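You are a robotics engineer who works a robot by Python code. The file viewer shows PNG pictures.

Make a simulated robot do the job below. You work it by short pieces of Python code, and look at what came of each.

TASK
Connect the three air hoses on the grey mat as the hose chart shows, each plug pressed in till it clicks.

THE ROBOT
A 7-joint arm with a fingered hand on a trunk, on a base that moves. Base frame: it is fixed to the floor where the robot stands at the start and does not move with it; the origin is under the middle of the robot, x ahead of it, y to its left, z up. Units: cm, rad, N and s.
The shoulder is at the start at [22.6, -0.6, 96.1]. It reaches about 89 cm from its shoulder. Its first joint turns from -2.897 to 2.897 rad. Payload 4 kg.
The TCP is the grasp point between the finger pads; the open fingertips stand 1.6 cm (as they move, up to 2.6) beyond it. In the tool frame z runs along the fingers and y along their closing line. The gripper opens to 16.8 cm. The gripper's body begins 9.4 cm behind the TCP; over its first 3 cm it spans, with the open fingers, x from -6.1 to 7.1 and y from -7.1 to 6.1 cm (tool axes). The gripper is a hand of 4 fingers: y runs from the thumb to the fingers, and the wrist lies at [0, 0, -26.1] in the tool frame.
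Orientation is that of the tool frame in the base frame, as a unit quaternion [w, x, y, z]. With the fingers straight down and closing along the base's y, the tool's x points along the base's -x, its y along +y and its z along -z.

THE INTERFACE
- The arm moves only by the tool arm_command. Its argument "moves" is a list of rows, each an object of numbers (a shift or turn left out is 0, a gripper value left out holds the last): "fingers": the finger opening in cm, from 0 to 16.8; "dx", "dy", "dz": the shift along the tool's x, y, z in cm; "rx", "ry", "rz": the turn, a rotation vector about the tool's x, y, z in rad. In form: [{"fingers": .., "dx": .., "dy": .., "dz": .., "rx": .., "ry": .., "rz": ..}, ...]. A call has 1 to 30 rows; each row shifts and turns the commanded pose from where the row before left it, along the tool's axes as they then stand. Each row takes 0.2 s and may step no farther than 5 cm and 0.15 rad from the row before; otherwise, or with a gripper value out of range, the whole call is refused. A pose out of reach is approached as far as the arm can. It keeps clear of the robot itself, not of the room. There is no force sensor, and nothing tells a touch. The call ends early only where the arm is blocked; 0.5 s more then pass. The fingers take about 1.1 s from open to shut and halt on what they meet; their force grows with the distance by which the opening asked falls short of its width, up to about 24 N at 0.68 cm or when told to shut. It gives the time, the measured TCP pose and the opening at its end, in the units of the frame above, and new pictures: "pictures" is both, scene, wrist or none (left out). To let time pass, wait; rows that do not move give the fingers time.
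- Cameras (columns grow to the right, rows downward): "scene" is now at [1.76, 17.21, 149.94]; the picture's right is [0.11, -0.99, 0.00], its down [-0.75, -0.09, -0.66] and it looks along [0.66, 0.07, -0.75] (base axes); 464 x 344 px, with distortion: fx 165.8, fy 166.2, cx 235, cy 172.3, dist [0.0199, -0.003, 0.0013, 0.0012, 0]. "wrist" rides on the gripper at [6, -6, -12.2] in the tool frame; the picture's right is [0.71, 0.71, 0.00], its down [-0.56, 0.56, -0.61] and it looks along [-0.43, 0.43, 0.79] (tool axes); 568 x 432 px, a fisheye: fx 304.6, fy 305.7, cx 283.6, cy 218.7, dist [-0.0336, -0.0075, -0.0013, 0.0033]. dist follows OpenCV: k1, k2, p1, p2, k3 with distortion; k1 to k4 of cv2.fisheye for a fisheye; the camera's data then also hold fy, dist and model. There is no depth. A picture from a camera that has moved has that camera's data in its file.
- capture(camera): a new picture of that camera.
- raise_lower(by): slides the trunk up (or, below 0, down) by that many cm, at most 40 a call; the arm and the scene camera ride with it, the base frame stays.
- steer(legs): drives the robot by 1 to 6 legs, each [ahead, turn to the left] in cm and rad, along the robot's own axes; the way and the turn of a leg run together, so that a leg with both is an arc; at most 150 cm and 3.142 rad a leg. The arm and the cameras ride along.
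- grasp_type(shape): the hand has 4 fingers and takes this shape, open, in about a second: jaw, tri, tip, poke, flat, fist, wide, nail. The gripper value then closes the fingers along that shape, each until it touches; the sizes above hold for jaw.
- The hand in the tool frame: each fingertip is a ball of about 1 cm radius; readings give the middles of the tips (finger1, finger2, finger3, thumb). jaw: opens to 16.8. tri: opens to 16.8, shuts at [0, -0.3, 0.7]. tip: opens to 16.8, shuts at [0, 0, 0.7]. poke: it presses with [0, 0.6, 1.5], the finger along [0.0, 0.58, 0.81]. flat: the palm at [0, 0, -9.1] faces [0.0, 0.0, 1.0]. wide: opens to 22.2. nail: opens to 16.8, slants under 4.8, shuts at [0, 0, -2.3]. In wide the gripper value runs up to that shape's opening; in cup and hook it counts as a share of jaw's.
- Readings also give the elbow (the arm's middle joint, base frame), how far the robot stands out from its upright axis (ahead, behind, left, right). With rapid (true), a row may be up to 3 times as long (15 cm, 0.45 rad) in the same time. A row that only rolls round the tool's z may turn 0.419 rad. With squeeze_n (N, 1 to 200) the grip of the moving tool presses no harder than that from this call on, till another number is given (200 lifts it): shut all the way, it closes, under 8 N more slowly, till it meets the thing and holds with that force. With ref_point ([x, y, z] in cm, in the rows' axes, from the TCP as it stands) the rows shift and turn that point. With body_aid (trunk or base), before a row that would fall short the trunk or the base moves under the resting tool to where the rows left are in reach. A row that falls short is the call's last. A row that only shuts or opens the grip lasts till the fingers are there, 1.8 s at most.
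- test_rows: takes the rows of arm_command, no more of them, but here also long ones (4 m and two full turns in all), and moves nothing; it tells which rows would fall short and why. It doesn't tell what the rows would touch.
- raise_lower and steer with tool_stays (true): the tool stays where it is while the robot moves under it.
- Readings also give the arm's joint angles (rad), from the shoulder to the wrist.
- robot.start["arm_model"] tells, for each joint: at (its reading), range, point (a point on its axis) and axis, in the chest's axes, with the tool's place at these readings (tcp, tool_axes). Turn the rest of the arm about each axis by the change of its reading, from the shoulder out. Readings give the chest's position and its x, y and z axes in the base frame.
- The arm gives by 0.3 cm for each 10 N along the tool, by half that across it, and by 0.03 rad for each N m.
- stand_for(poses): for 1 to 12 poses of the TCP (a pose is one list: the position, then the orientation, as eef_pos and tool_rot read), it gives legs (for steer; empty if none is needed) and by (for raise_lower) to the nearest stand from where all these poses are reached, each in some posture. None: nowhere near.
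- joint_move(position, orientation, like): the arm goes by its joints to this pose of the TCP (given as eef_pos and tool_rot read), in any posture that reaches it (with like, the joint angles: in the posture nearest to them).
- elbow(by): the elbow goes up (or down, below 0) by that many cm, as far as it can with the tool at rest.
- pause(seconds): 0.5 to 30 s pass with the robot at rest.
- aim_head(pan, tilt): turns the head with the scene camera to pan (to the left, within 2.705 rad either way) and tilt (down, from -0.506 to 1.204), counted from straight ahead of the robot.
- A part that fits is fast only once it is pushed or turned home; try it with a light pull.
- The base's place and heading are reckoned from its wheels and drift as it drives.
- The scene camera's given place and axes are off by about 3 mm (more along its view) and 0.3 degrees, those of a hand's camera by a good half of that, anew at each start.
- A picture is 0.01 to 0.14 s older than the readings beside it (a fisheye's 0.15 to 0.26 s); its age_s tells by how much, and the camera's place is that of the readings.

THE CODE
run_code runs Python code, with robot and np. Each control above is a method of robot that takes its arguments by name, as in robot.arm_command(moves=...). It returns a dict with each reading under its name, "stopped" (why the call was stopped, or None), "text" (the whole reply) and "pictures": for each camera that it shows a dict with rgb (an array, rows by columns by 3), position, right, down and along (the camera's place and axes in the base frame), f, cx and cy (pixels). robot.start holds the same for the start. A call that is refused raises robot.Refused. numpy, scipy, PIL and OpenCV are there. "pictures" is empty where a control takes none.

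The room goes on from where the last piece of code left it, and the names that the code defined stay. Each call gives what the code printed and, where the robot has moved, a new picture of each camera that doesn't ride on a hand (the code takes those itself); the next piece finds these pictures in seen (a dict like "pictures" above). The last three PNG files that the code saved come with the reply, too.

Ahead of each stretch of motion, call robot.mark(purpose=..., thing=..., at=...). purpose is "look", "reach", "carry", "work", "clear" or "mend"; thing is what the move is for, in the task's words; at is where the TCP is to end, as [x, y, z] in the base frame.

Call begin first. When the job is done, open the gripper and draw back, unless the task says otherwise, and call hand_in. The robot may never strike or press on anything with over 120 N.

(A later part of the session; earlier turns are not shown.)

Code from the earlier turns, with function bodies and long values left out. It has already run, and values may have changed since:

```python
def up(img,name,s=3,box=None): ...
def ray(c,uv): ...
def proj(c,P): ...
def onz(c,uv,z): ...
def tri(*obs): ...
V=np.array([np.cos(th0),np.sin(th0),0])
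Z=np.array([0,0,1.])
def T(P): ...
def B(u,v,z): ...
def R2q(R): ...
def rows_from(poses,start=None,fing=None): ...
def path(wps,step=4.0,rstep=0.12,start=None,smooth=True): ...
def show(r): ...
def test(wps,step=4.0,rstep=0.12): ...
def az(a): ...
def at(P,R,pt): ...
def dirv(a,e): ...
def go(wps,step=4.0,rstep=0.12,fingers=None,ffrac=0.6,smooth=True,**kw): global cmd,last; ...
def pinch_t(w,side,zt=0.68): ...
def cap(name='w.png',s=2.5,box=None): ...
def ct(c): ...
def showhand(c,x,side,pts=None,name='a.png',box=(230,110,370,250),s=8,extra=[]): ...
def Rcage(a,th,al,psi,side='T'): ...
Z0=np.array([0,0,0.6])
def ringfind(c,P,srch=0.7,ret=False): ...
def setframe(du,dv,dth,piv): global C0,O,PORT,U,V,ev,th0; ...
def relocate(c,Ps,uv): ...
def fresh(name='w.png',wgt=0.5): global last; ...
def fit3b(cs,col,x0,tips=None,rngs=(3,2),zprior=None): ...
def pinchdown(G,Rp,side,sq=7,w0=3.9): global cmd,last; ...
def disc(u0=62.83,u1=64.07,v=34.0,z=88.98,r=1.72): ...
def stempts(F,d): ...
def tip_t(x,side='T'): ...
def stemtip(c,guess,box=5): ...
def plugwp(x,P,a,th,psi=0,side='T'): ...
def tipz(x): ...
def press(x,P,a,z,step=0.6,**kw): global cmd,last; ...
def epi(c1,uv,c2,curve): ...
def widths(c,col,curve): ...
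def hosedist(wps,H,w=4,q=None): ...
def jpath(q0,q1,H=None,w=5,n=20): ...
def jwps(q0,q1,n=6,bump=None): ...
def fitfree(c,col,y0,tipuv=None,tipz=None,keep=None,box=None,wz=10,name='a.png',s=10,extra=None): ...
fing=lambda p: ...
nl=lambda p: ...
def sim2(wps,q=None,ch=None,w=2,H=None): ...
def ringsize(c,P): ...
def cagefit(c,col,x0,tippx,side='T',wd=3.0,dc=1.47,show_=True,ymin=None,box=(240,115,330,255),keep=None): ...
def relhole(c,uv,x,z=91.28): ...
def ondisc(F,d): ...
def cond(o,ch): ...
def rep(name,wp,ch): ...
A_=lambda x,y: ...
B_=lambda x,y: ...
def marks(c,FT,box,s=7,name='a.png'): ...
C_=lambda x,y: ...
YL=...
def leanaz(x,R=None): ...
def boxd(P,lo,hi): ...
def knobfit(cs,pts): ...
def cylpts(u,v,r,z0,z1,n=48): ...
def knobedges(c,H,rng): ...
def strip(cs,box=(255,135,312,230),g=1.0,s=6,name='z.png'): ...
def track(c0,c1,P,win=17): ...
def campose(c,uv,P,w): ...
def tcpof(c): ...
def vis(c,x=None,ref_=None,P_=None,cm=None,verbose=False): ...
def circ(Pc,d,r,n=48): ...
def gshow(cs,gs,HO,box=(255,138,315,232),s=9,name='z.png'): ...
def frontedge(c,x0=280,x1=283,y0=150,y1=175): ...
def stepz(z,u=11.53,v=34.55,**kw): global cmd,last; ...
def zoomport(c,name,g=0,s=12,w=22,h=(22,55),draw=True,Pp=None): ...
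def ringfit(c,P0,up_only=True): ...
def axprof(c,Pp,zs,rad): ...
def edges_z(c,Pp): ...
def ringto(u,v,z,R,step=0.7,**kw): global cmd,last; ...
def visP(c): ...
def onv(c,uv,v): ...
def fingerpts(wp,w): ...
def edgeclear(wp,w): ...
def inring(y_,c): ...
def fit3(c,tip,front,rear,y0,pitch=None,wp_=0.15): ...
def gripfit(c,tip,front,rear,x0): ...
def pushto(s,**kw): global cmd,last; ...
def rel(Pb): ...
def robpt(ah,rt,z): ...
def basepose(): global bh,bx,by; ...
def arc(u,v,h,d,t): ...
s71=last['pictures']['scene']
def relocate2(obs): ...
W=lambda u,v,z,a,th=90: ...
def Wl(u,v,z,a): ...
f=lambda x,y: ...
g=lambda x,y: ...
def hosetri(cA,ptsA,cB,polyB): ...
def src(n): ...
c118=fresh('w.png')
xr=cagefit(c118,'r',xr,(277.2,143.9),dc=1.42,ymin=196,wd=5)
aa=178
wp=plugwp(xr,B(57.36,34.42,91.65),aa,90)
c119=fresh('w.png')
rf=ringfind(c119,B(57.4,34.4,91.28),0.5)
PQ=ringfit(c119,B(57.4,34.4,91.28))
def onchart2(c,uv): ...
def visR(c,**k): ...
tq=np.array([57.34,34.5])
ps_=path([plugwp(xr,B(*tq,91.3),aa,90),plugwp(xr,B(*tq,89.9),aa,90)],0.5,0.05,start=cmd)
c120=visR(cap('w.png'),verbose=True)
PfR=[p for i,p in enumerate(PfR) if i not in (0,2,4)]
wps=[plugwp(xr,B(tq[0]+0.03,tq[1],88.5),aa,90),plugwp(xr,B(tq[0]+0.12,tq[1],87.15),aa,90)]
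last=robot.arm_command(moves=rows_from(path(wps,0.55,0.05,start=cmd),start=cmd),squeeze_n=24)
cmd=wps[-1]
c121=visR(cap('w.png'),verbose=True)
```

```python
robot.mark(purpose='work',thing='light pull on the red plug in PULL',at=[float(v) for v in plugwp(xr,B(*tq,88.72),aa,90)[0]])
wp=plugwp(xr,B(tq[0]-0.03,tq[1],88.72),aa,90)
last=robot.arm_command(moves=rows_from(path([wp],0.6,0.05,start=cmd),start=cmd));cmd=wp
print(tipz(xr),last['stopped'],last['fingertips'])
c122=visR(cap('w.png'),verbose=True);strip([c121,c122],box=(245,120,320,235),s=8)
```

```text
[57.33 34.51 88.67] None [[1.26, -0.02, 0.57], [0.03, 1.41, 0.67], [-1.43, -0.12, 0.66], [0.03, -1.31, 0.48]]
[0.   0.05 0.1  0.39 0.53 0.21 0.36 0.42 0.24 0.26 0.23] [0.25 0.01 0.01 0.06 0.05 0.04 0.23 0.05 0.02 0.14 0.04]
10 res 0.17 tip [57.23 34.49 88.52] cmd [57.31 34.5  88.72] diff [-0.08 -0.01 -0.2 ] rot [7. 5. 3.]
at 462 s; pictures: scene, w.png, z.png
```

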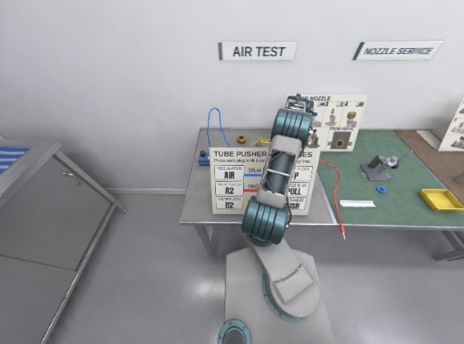

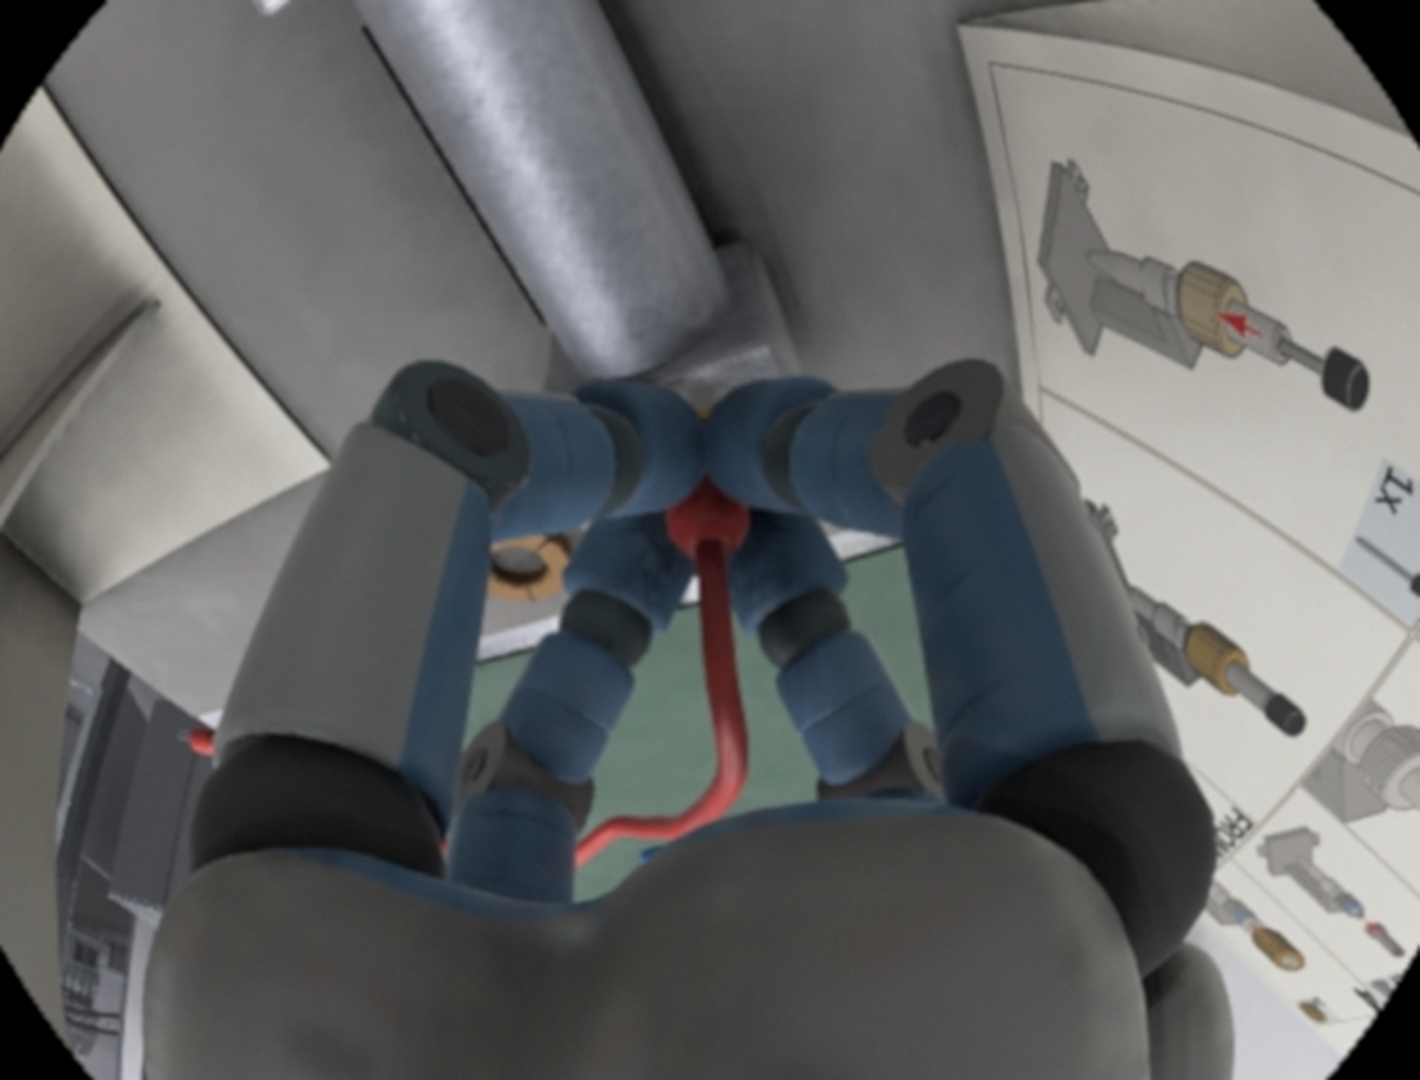

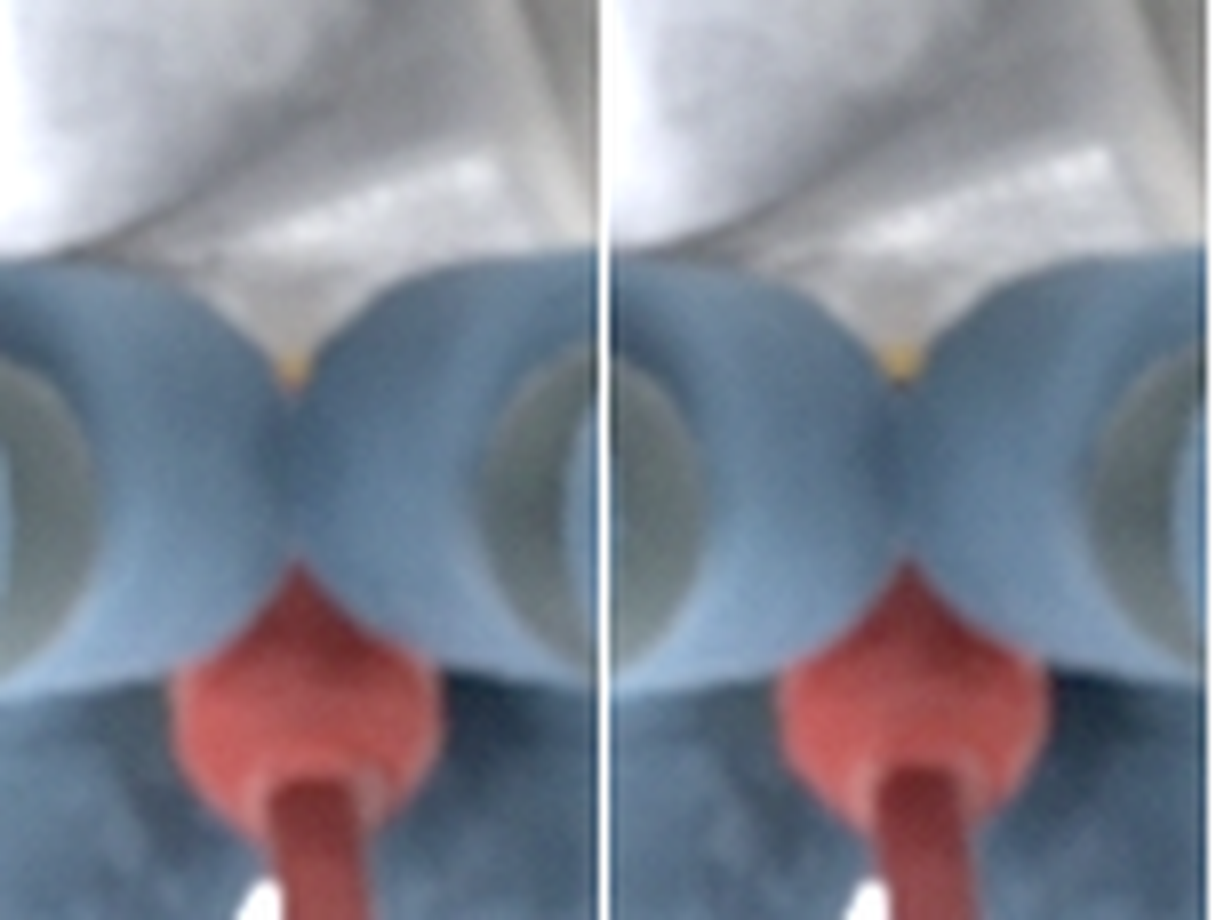

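```python
wp=plugwp(xr,B(tq[0],tq[1],88.47),aa,90)
robot.mark(purpose='clear',thing='red plug in pusher PULL',at=[float(v) for v in wp[0]+4*Z+6*az(aa)])
last=robot.arm_command(moves=rows_from([wp],start=cmd)+[{'fingers':4.0}],squeeze_n=200);cmd=wp
show(last);print(last['fingertips'])
c123=visR(cap('w.png'))
PQ=ringfit(c123,B(57.35,34.45,91.28));print(T(PQ),edges_z(c123,PQ))
gshow([c123],[0.0],PQ)
s74=robot.capture(camera='scene')['pictures']['scene'];up(s74['rgb'],'s.png',8,(290,120,400,250))
```

```text
t 463.3 stopped None tcp [76.45 37.31 93.39] T [57.19 34.6  93.39] w 3.99 q [-0.49, 0.833, 0.74, 1.262, 0.403, 1.044, 0.457] elbowT [ 40.31  10.33 127.65] trunk [-58.9, 0.1]
[[2.93, 0.03, 0.62], [-0.01, 2.96, 0.7], [-3.01, 0.0, 0.73], [0.05, -2.94, 0.7]]
9 res 0.21 tip [57.37 34.51 88.39] cmd [57.34 34.5  88.47] diff [ 0.03  0.01 -0.08] rot [6. 4. 2.]
[57.39 34.45 91.28] [('front(R)', -0.1), ('front(hue)', 0.1), ('cone', 2.45), ('root', 3.0)]
at 463 s; pictures: scene, w.png, z.png, s.png
```

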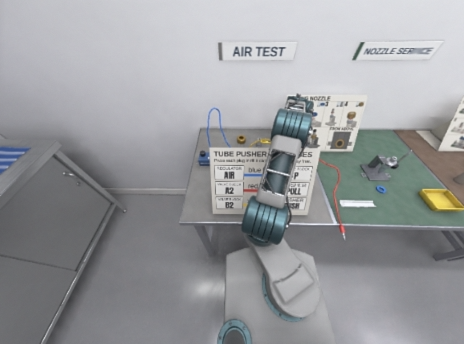

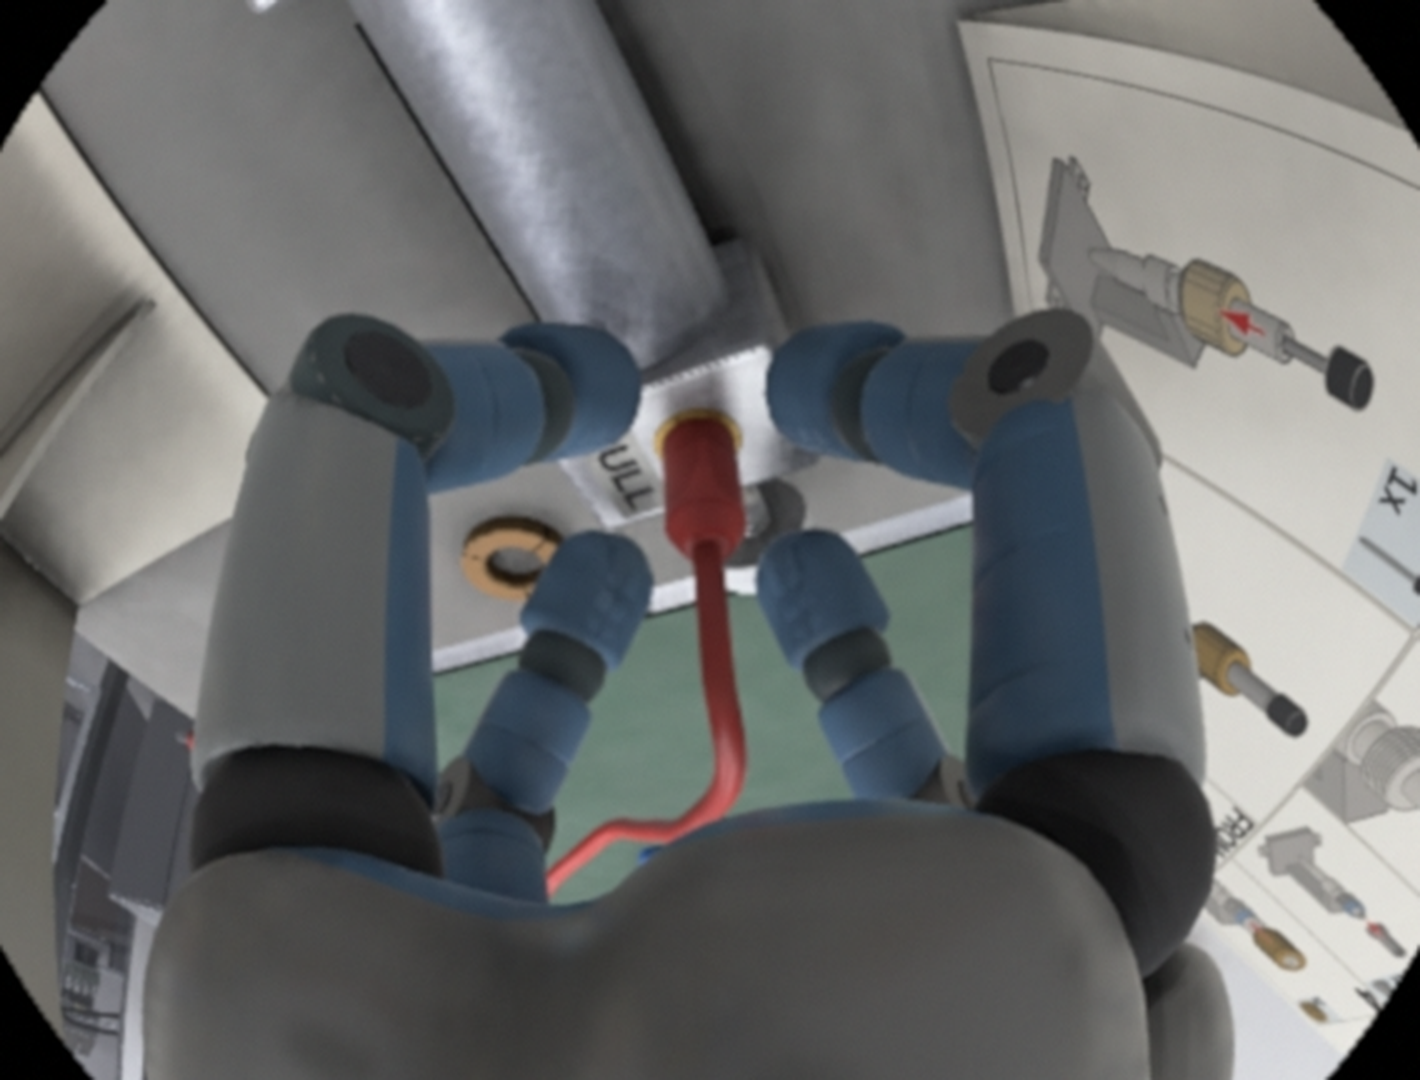

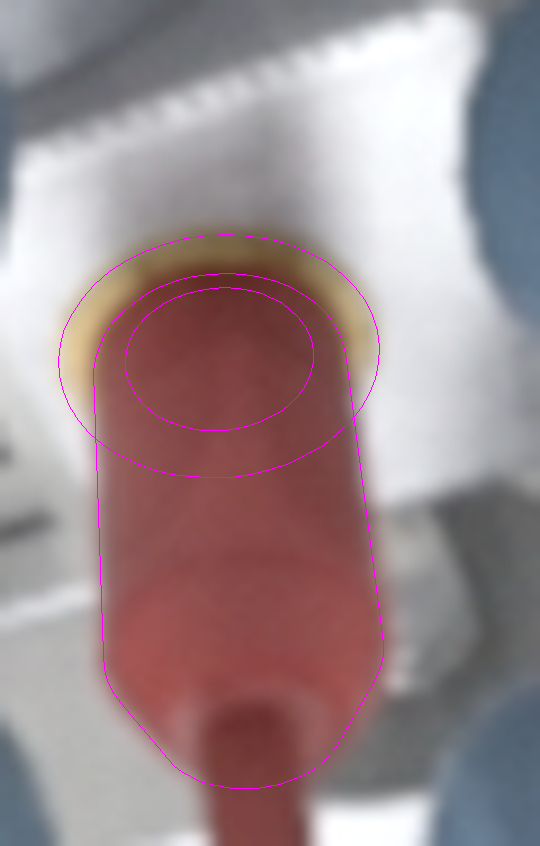

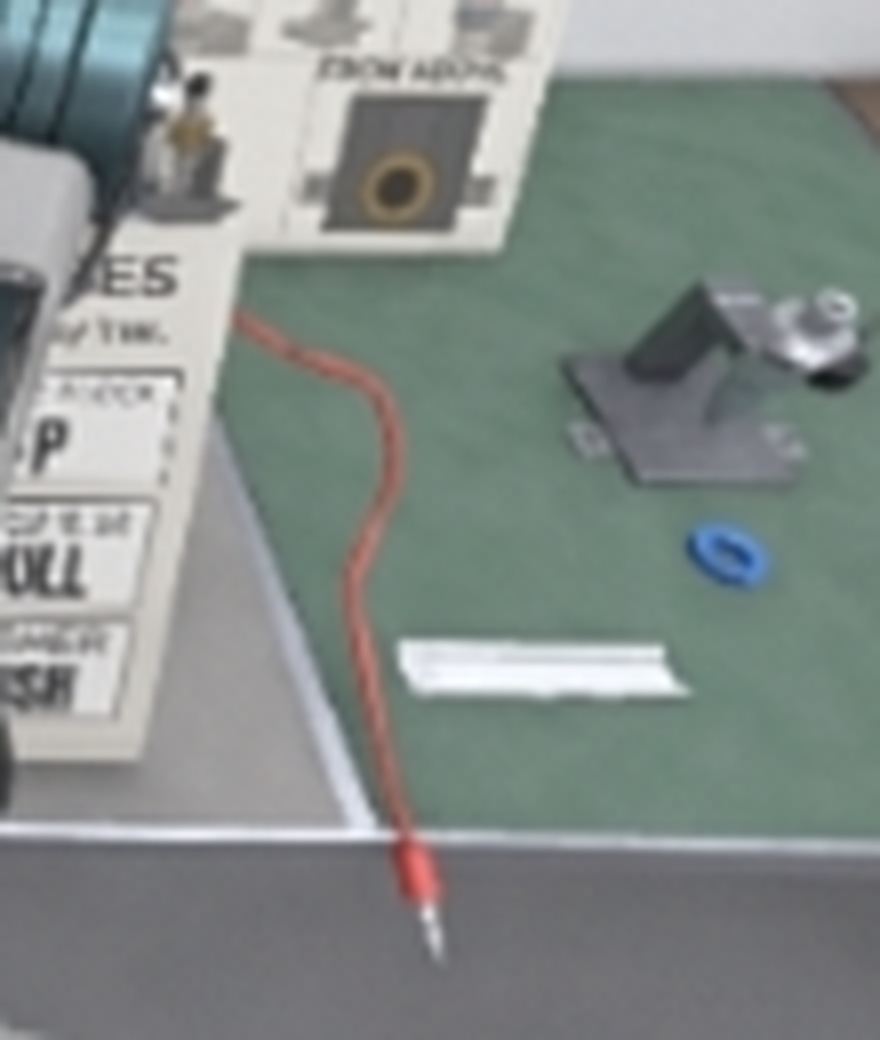

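```python
setframe(0.11,0.05,0,np.array([57.28,34.4,0]))
f8=lambda x,y:(290+x/8-.5,120+y/8-.5)
g25=lambda x,y:(x/2.5-.5,y/2.5-.5)
print(T(s74['position']),T(c123['position']))
polyS=[f8(*p) for p in [(235,315),(290,350),(340,367),(380,388),(397,440),(390,495),(360,560),(353,600),(368,690),(388,770),(405,835)]]
polyW=[g25(*p) for p in [(708,545),(715,640),(728,730),(730,780),(712,812),(675,833),(620,831),(590,848),(550,885)]]
print(hosetri(s74,polyS[:7],c123,polyW))
for p in polyS: print(T(onz(s74,p,86.8)))
for nm,p in (('rear',(408,838)),('front',(427,903)),('tip',(440,962))): print(nm,[T(onz(s74,f8(*p),z)) for z in (86.8,85.5,84)])
print('edge',[T(onz(s74,f8(*p),86.25)) for p in [(100,836),(400,842),(800,852)]],'groove',T(onz(s74,f8(345,825),86.5)),T(onz(s74,f8(378,827),86.5)),'rail',T(onz(s74,f8(400,642),87.2)))
```

```text
[ 24.99 -28.14 155.98] [ 46.9   37.7  103.78]
[[67.97 31.16 92.5   0.63]
 [71.93 29.94 90.5   0.22]
 [72.36 25.91 93.5   0.25]
 [77.79 28.11 88.9   0.36]
 [80.61 27.17 84.6   0.71]
 [81.89 25.91 80.    4.96]
 [77.91 20.57 80.   49.84]]
[71.83 36.48 86.8 ]
[74.59 33.22 86.8 ]
[77.44 31.71 86.8 ]
[79.44 29.87 86.8 ]
[78.9  25.46 86.8 ]
[76.8  21.07 86.8 ]
[73.17 16.21 86.8 ]
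[71.74 13.39 86.8 ]
[70.45  7.5  86.8 ]
[69.76  2.71 86.8 ]
[69.27 -0.9  86.8 ]
rear [array([69.36, -1.06, 86.8 ]), array([70.19, -0.55, 85.5 ]), array([71.16,  0.03, 84.  ])]
front [array([69.  , -4.44, 86.8 ]), array([69.82, -4.  , 85.5 ]), array([70.78, -3.48, 84.  ])]
tip [array([68.47, -7.34, 86.8 ]), array([69.29, -6.95, 85.5 ]), array([70.23, -6.5 , 84.  ])]
edge [array([53.46, -0.98, 86.25]), array([69.21, -1.07, 86.25]), array([89.76, -1.24, 86.25])] groove [66.5  -0.29 86.5 ] [68.2  -0.37 86.5 ] rail [73.15 10.38 87.2 ]
at 463 s; pictures: none, as the robot has not moved
```

```python
print(np.round(np.array(YL),1).tolist())
RH=[(57.3,34.4,94.3),(57.8,34.5,98),(60,34.8,100.5),(63,34.5,99),(66,33,95),(69,32,92),(73,30.5,90),(79,28,87)]
def Rt(a,tilt): return Rcage(a,90,90-tilt,0)
pp=pinch_t(3.9,'T')
route=[(B(56.6,34.5,99),Rt(180,11)),(B(58,34.5,104.5),Rt(186,13)),(B(66.5,33,105.5),Rt(200,15)),(B(69,22,105),Rt(225,12)),(B(70,6,100),Rt(255,3)),at(B(70.4,-1.6,92.5),Rcage(268,8,12,0),pp)]
q=sim2(route,H=[YL,RH],w=4.2)
q=sim2([at(B(70.4,-1.8,86.3),Rcage(268,8,12,0),pp),at(B(69.5,-8,85),Rcage(268,25,12,0),pp),at(B(69.5,-6,82),Rcage(268,50,57,0),Z0)],q=q,w=3.5)
```

```text
[[31.2, 32.1, 91.3], [31.2, 32.1, 97.0], [32.5, 32.0, 102.0], [36.0, 30.5, 106.5], [41.0, 26.0, 108.5], [44.0, 24.0, 107.0], [45.0, 28.0, 105.0], [43.5, 33.0, 100.0], [43.3, 34.4, 95.0]]
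[56.6 34.5 99. ] q [-0.41  0.72  0.63  1.26  0.47  1.16  0.03] err 0.02 marg 0.85 sv 5.8 dq 0.06 [(0.9, 'hose', 'prox'), (1.5, 'pusher', 'dist'), (6.2, 'chart2', 'prox')]
[ 58.   34.5 104.5] q [-0.28  0.54  0.56  1.18  0.72  1.25 -0.27] err 0.01 marg 0.75 sv 3.4 dq 0.11 [(1.4, 'hose', 'dist'), (7.7, 'pusher', 'dist'), (8.9, 'chart1', 'prox')]
[ 66.5  33.  105.5] q [-0.19  0.65  0.5   1.24  0.48  1.17 -0.48] err 0.01 marg 0.77 sv 3.5 dq 0.05 [(3.5, 'hose', 'dist'), (6.9, 'chart1', 'cam'), (9.8, 'table', 'link1')]
[ 69.  22. 105.] q [-0.18  1.    0.19  1.68 -0.02  1.06 -0.81] err 0.02 marg 0.85 sv 5.4 dq 0.08 [(1.2, 'chart1', 'cam'), (4.5, 'hose', 'dist'), (9.8, 'table', 'link1')]
[ 70.   6. 100.] q [-0.04  1.26  0.03  2.04 -0.09  1.04 -1.66] err 0.02 marg 0.53 sv 10.1 dq 0.10 [(3.2, 'chart1', 'prox'), (9.7, 'table', 'link1'), (11.8, 'hose', 'dist')]
[70.3 -3.6 93.3] q [ 0.02  1.36  0.09  2.23  0.1   0.83 -2.2 ] err 0.02 marg 0.33 sv 12.4 dq 0.09 [(6.4, 'table', 'dist'), (8.3, 'chart1', 'prox'), (19.0, 'washer', 'dist')]
[70.3 -3.8 87.1] q [ 0.03  1.36  0.26  2.29  0.08  0.6  -2.18] err 0.01 marg 0.27 sv 12.9 dq 0.06 [(0.6, 'table', 'dist'), (8.3, 'chart1', 'prox'), (21.6, 'washer', 'prox')]
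[ 69.4 -10.1  85.2] q [ 0.27  1.73  0.25  2.46 -0.24  0.5  -2.63] err 0.00 marg 0.10 sv 12.2 dq 0.10 [(0.9, 'table', 'dist'), (8.5, 'chart1', 'prox'), (22.3, 'washer', 'prox')]
[69.5 -5.9 82.6] q [ 0.04  1.36  0.4   2.34  0.13  0.43 -2.2 ] err 0.00 marg 0.11 sv 12.2 dq 0.08 [(-0.4, 'table', 'prox'), (7.5, 'chart1', 'prox'), (23.1, 'washer', 'prox')]
at 463 s; pictures: none, as the robot has not moved
```

```python
route=[(B(56.6,34.5,99),Rt(180,11)),(B(58,33.8,104.2),Rt(188,14)),(B(67.5,32.5,105),Rt(203,15)),(B(70.5,22,105),Rt(228,12)),(B(70.7,6,100),Rt(255,0)),at(B(70.4,-1.6,92.0),Rcage(270,8,20,0),pp)]
q=sim2(route,H=[YL,RH],w=4.2)
go(route[:2],step=2.2,rstep=0.1,fingers=4.6) if False else None
ps_=path(route,3.2,0.12,start=cmd);print(len(ps_))
robot.mark(purpose='reach',thing='second plug of the red hose',at=[float(v) for v in at(B(70.4,-1.8,86.3),route[-1][1],pp)[0]])
go(route,step=3.2,rstep=0.12)
c124=fresh('w.png');s75=robot.capture(camera='scene')['pictures']['scene'];up(s75['rgb'],'s.png',6,(250,100,420,270))
```

```text
[56.6 34.5 99. ] q [-0.41  0.72  0.63  1.26  0.47  1.16  0.03] err 0.02 marg 0.85 sv 5.8 dq 0.06 [(0.9, 'hose', 'prox'), (1.5, 'pusher', 'dist'), (6.2, 'chart2', 'prox')]
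[ 58.   33.8 104.2] q [-0.34  0.62  0.53  1.25  0.65  1.2  -0.26] err 0.02 marg 0.81 sv 4.3 dq 0.10 [(1.3, 'hose', 'dist'), (7.7, 'pusher', 'dist'), (8.1, 'chart1', 'prox')]
[ 67.5  32.5 105. ] q [-0.21  0.71  0.49  1.27  0.4   1.14 -0.5 ] err 0.01 marg 0.82 sv 4.4 dq 0.05 [(3.0, 'hose', 'dist'), (5.7, 'chart1', 'cam'), (9.9, 'table', 'link1')]
[ 70.5  22.  105. ] q [-0.16  1.02  0.22  1.64 -0.05  1.07 -0.86] err 0.01 marg 0.87 sv 6.1 dq 0.07 [(1.2, 'chart1', 'cam'), (4.6, 'hose', 'dist'), (9.8, 'table', 'link1')]
[ 70.7   6.  100. ] q [-0.06  1.24  0.1   1.96 -0.    1.09 -1.7 ] err 0.02 marg 0.60 sv 10.1 dq 0.11 [(4.5, 'chart1', 'prox'), (9.7, 'table', 'link1'), (12.4, 'hose', 'dist')]
[70.4 -3.4 93.1] q [-0.04  1.26  0.18  2.16  0.3   0.85 -2.22] err 0.00 marg 0.41 sv 11.7 dq 0.10 [(5.8, 'table', 'dist'), (8.8, 'chart1', 'prox'), (18.9, 'washer', 'dist')]
22
t 468.2 stopped None tcp [47.38  9.44 93.02] T [70.41 -3.46 93.02] w 4.02 q [-0.073, 1.297, 0.204, 2.129, 0.3, 0.86, -2.224] elbowT [ 48.1   -3.75 135.73] trunk [-58.9, 0.1]
  errT [ 0.01 -0.03 -0.06] [ 1.  0. -2.] tips [[2.93, 0.03, 0.62], [-0.01, 2.96, 0.7], [-3.01, 0.0, 0.73], [0.05, -2.94, 0.7]]
at 469 s; pictures: scene, w.png, s.png
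```

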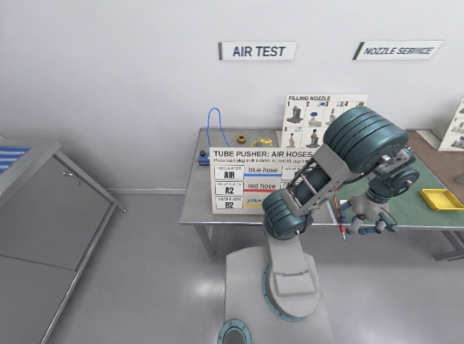

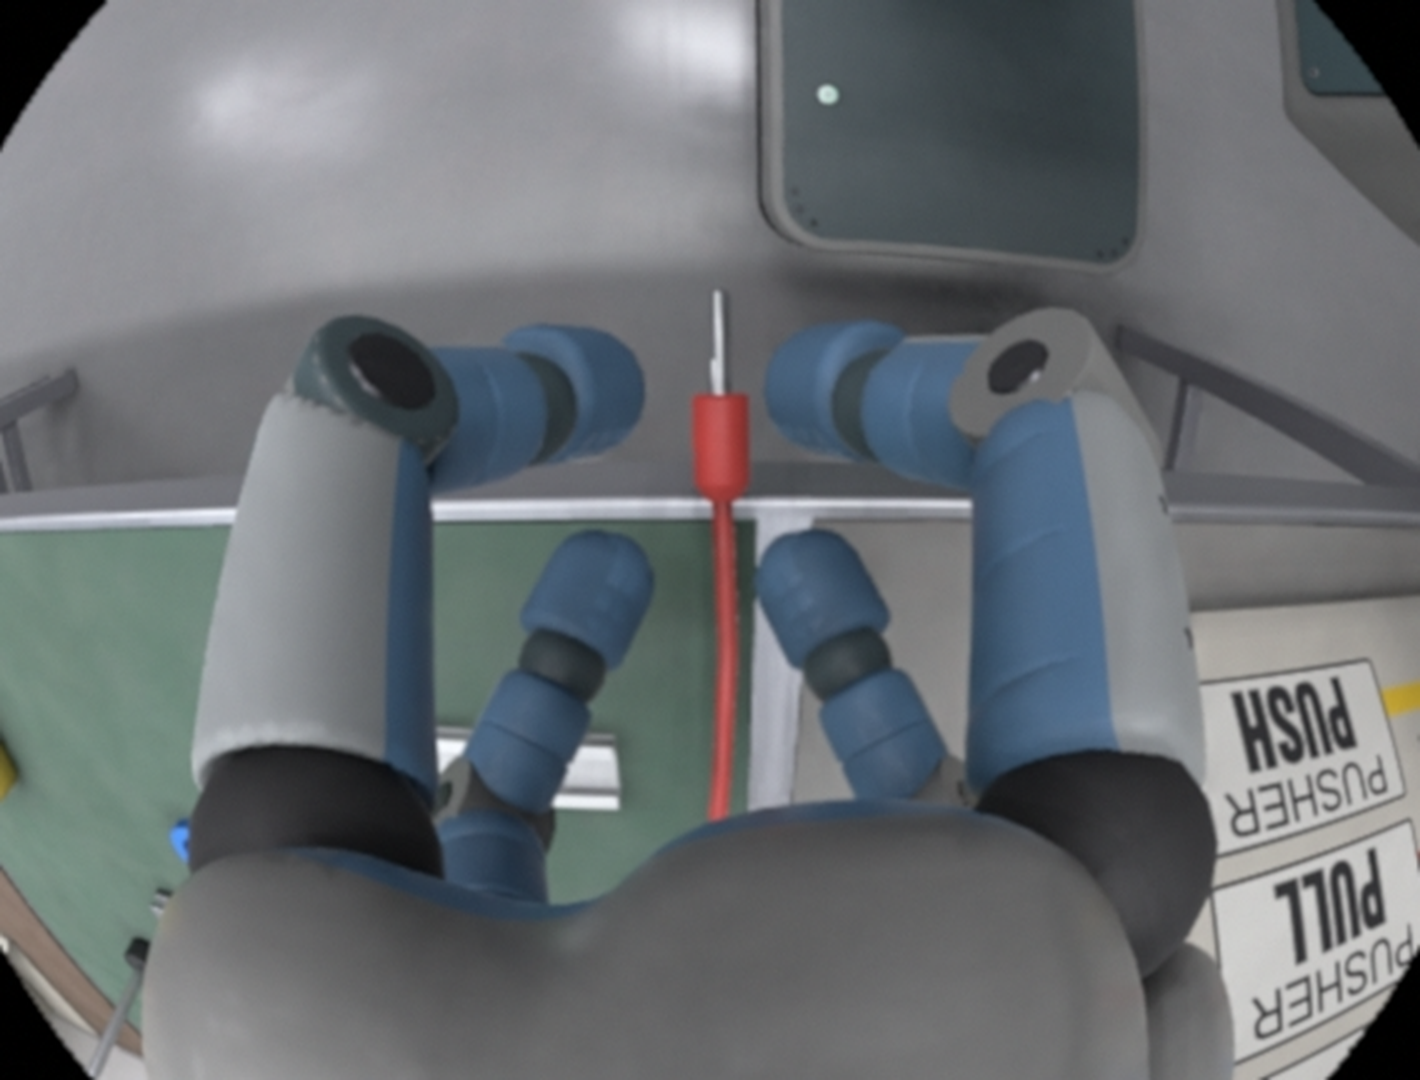

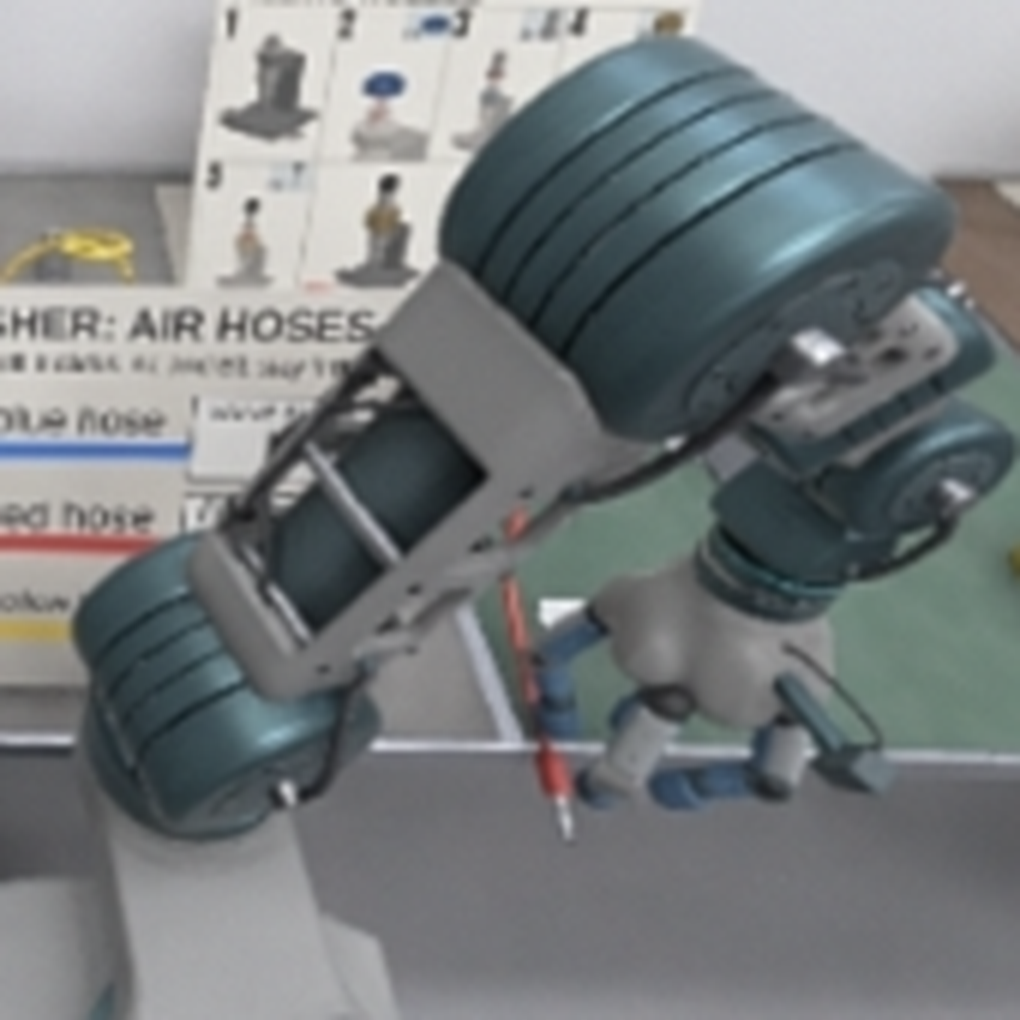

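```python
f6=lambda x,y:(250+x/6-.5,100+y/6-.5)
print('edge',[T(onz(c124,g25(*p),86.25)) for p in [(450,500),(600,497),(850,497),(950,499)]])
print('mat',[T(onz(c124,g25(*p),86.5)) for p in [(450,522),(680,519),(755,519),(812,519),(950,521)]],'rail',T(onz(c124,g25(616,735),87.2)))
print('hose at edge',T(onz(c124,g25(723,519),86.8)))
for a,b in (((569,838),(719,290)),((559,795),(721,397)),((545,752),(722,500))):
    P_,r_=tri((s75,f6(*a)),(c124,g25(*b)));print(T(P_),r_)
y2=fitfree(c124,'r',[70.1,-3.4,86.3,270,8],np.array(g25(719,292)),None,extra=lambda F,d:[8*((F-2.95*d)[2]-86.72)],keep=lambda p:p[1]<197,box=(255,105,320,225),s=8)
d=np.abs(s75['rgb'][140:220,200:250].astype(int)-s71['rgb'][140:220,200:250]).mean();print(d)
```

```text
edge [array([78.23, -1.06, 86.25]), array([73.58, -1.09, 86.25]), array([66.3 , -1.08, 86.25]), array([63.2 , -1.05, 86.25])]
mat [array([78.24, -0.45, 86.5 ]), array([71.25, -0.49, 86.5 ]), array([69.09, -0.49, 86.5 ]), array([67.43, -0.49, 86.5 ]), array([63.19, -0.44, 86.5 ])] rail [73.52  6.96 87.2 ]
hose at edge [70.02 -0.62 86.8 ]
[70.05 -6.59 84.34] [array([0.3, 0.5]), array([0.9, 2.8])]
[70.06 -3.71 85.02] [array([0., 0.]), array([0. , 0.2])]
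[70.03 -0.73 85.46] [array([-0. , -0.2]), array([ 0. , -0.9])]
plug [ 70.09  -4.08  86.2  270.84  10.8 ] tip [70.14 -6.88 85.66] rear [70.05 -1.18 86.75] res 0.11 100
3.60125
at 469 s; pictures: a.png
```

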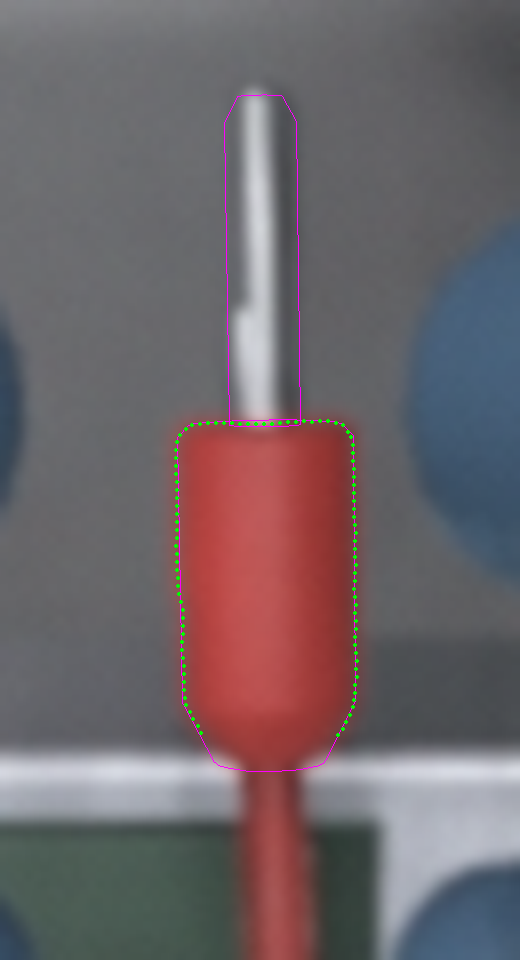

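```python
def edgeclear2(wp,w,ve=-1.08):
    out=[]
    for f in fingerpts(wp,w):
        d1=np.hypot(np.maximum(ve-f[:,1],0),np.maximum(f[:,2]-86.25,0));d2=np.hypot(np.maximum(ve+0.6-f[:,1],0),np.maximum(f[:,2]-86.5,0))
        out.append(round(float((np.minimum(d1,d2)-1.1).min()),2))
    return out
F2,d2=B(*y2[:3]),dirv(y2[3],-y2[4]);G=F2-1.35*d2;Rp=Rcage(271,11,15,0)
print(T(G),edgeclear2(at(G+0.14*Z,Rp,pinch_t(3.9,'T')),3.9),edgeclear2(at(G-0.12*Z,Rp,pinch_t(2.3,'T',0.56)),2.3))
pt=pinch_t(2.3,'T',0.56)
pull=[at(B(69.9,-6.5,86.3),Rcage(270,13,15,0),pt),at(B(69.6,-9.4,84.0),Rcage(270,19,15,0),pt)]
q=sim2([at(G,Rp,pt)]+pull,w=2.3)
print(test([at(G,Rp,pt)]+pull))
pinchdown(G,Rp,'T',sq=8)
c125=cap('w.png')
```

```text
[70.08 -2.75 86.45] [0.55, 0.48] [0.33, 0.28]
[70.1 -4.2 87.1] q [-0.04  1.44  0.28  2.26  0.08  0.61 -2.24] err 0.00 marg 0.30 sv 12.7 dq 0.08 [(1.1, 'table', 'dist'), (8.4, 'chart1', 'prox'), (22.3, 'washer', 'prox')]
[69.9 -7.9 86.9] q [ 0.02  1.55  0.24  2.33  0.04  0.57 -2.37] err 0.00 marg 0.24 sv 12.9 dq 0.06 [(2.8, 'table', 'dist'), (9.3, 'chart1', 'prox'), (24.2, 'washer', 'prox')]
[ 69.6 -10.9  84.5] q [ 0.12  1.69  0.3   2.38 -0.08  0.48 -2.55] err 0.00 marg 0.18 sv 12.6 dq 0.10 [(5.2, 'table', 'prox'), (11.2, 'chart1', 'prox'), (27.7, 'washer', 'prox')]
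5 every row is in reach
fingertips at the last pose, as now bent (base frame): [[37.6, 8.1, 83.8], [41.4, 9.8, 84.0], [43.2, 6.0, 84.0], [39.4, 4.4, 83.7]]
None
t 470.1 stopped None tcp [46.07  9.16 87.44] T [70.12 -4.76 87.44] w 4.02 q [-0.019, 1.435, 0.262, 2.267, 0.087, 0.627, -2.262] elbowT [ 51.12  -5.28 134.75] trunk [-58.9, 0.1]
  errT [ 0.01 -0.05  0.03] [3. 3. 1.] tips [[2.93, 0.03, 0.62], [-0.01, 2.96, 0.7], [-3.01, 0.0, 0.73], [0.05, -2.94, 0.7]]
t 476.2 stopped None tcp [46.73  9.43 87.14] T [70.15 -4.05 87.14] w 1.95 q [-0.024, 1.422, 0.279, 2.262, 0.086, 0.614, -2.243] elbowT [ 51.26  -5.15 134.65] trunk [-58.9, 0.1]
[[1.02, 0.0, 0.35], [0.05, 2.0, 0.62], [-2.1, -0.03, 0.71], [-0.06, -1.3, 0.44]]
[[69.44 -4.81 86.84]
 [68.67 -2.75 86.43]
 [71.63 -2.61 86.32]
 [71.12 -4.94 86.76]] [70.1  -4.16 86.99]
at 477 s; pictures: scene, w.png
```

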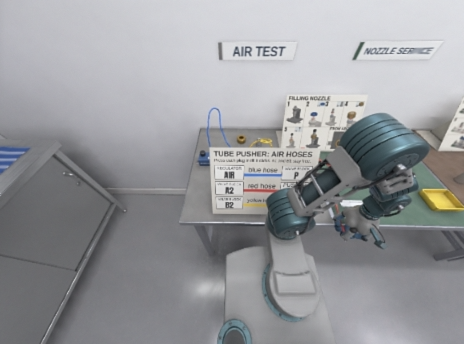

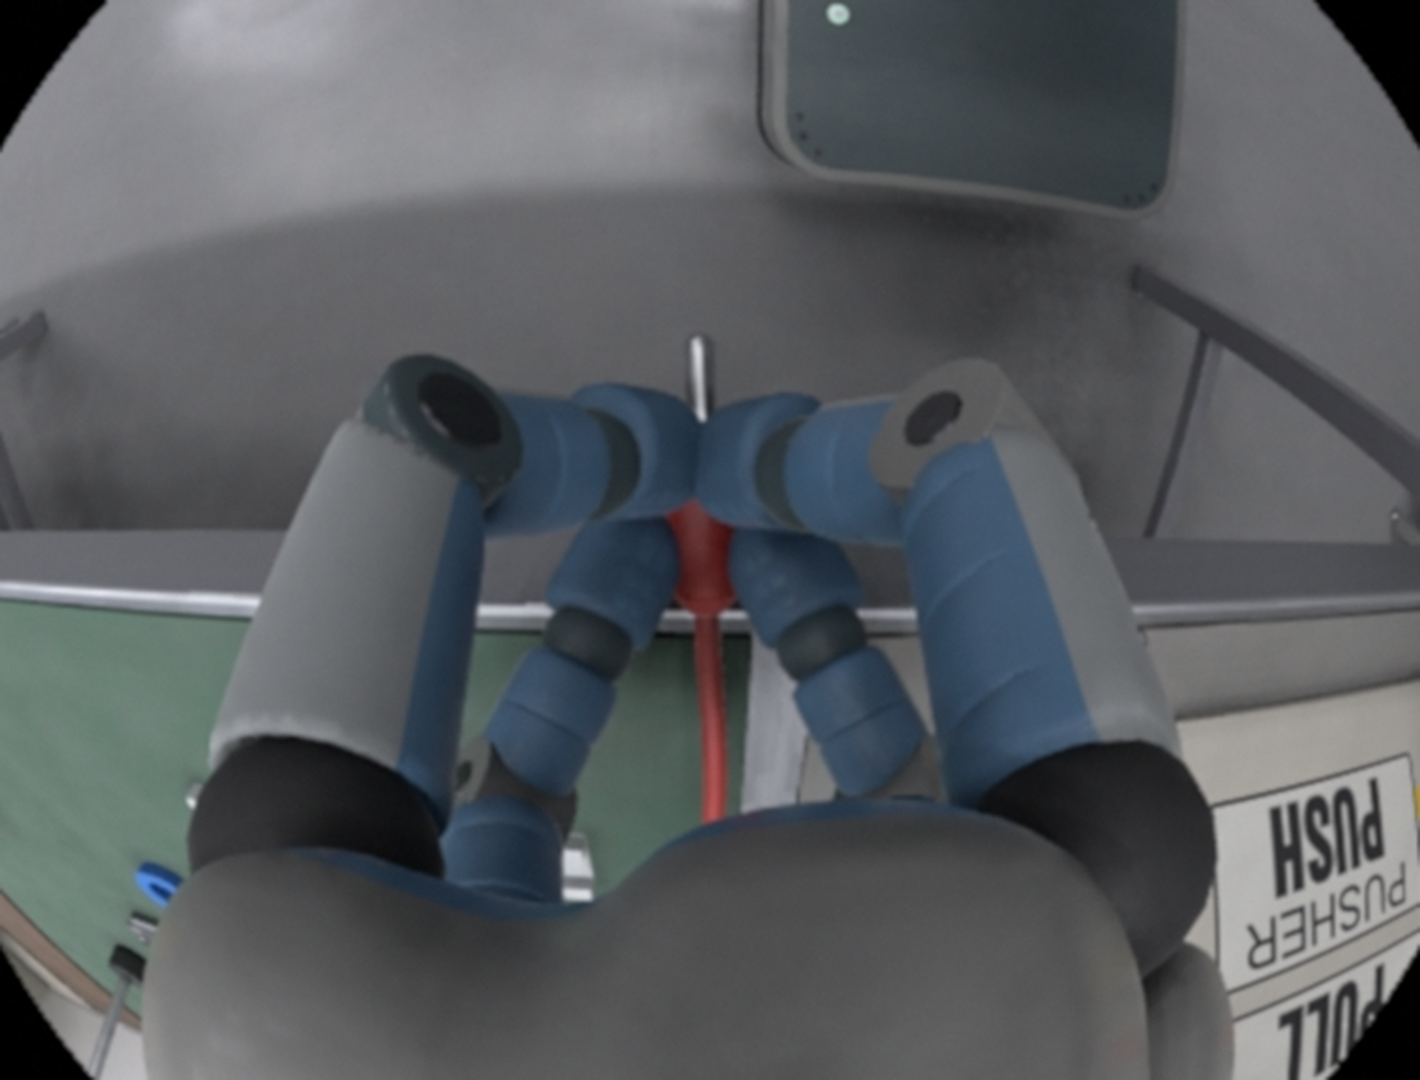

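```python
robot.mark(purpose='carry',thing='second plug of the red hose out over the table edge for a grip all round',at=[float(v) for v in pull[-1][0]])
go(pull,step=1.5,rstep=0.06)
c126=cap('w.png');s76=robot.capture(camera='scene')['pictures']['scene'];up(s76['rgb'],'s.png',6,(250,100,420,290))
```

```text
t 478.7 stopped None tcp [40.4   7.03 84.37] T [ 69.71 -10.81  84.37] w 1.95 q [0.136, 1.672, 0.293, 2.389, -0.075, 0.476, -2.555] elbowT [ 54.19  -9.86 134.72] trunk [-58.9, 0.1]
  errT [ 0.11  0.08 -0.09] [0. 1. 2.] tips [[1.02, 0.0, 0.35], [0.05, 2.0, 0.62], [-2.1, -0.03, 0.71], [-0.06, -1.3, 0.44]]
at 480 s; pictures: scene, w.png, s.png
```

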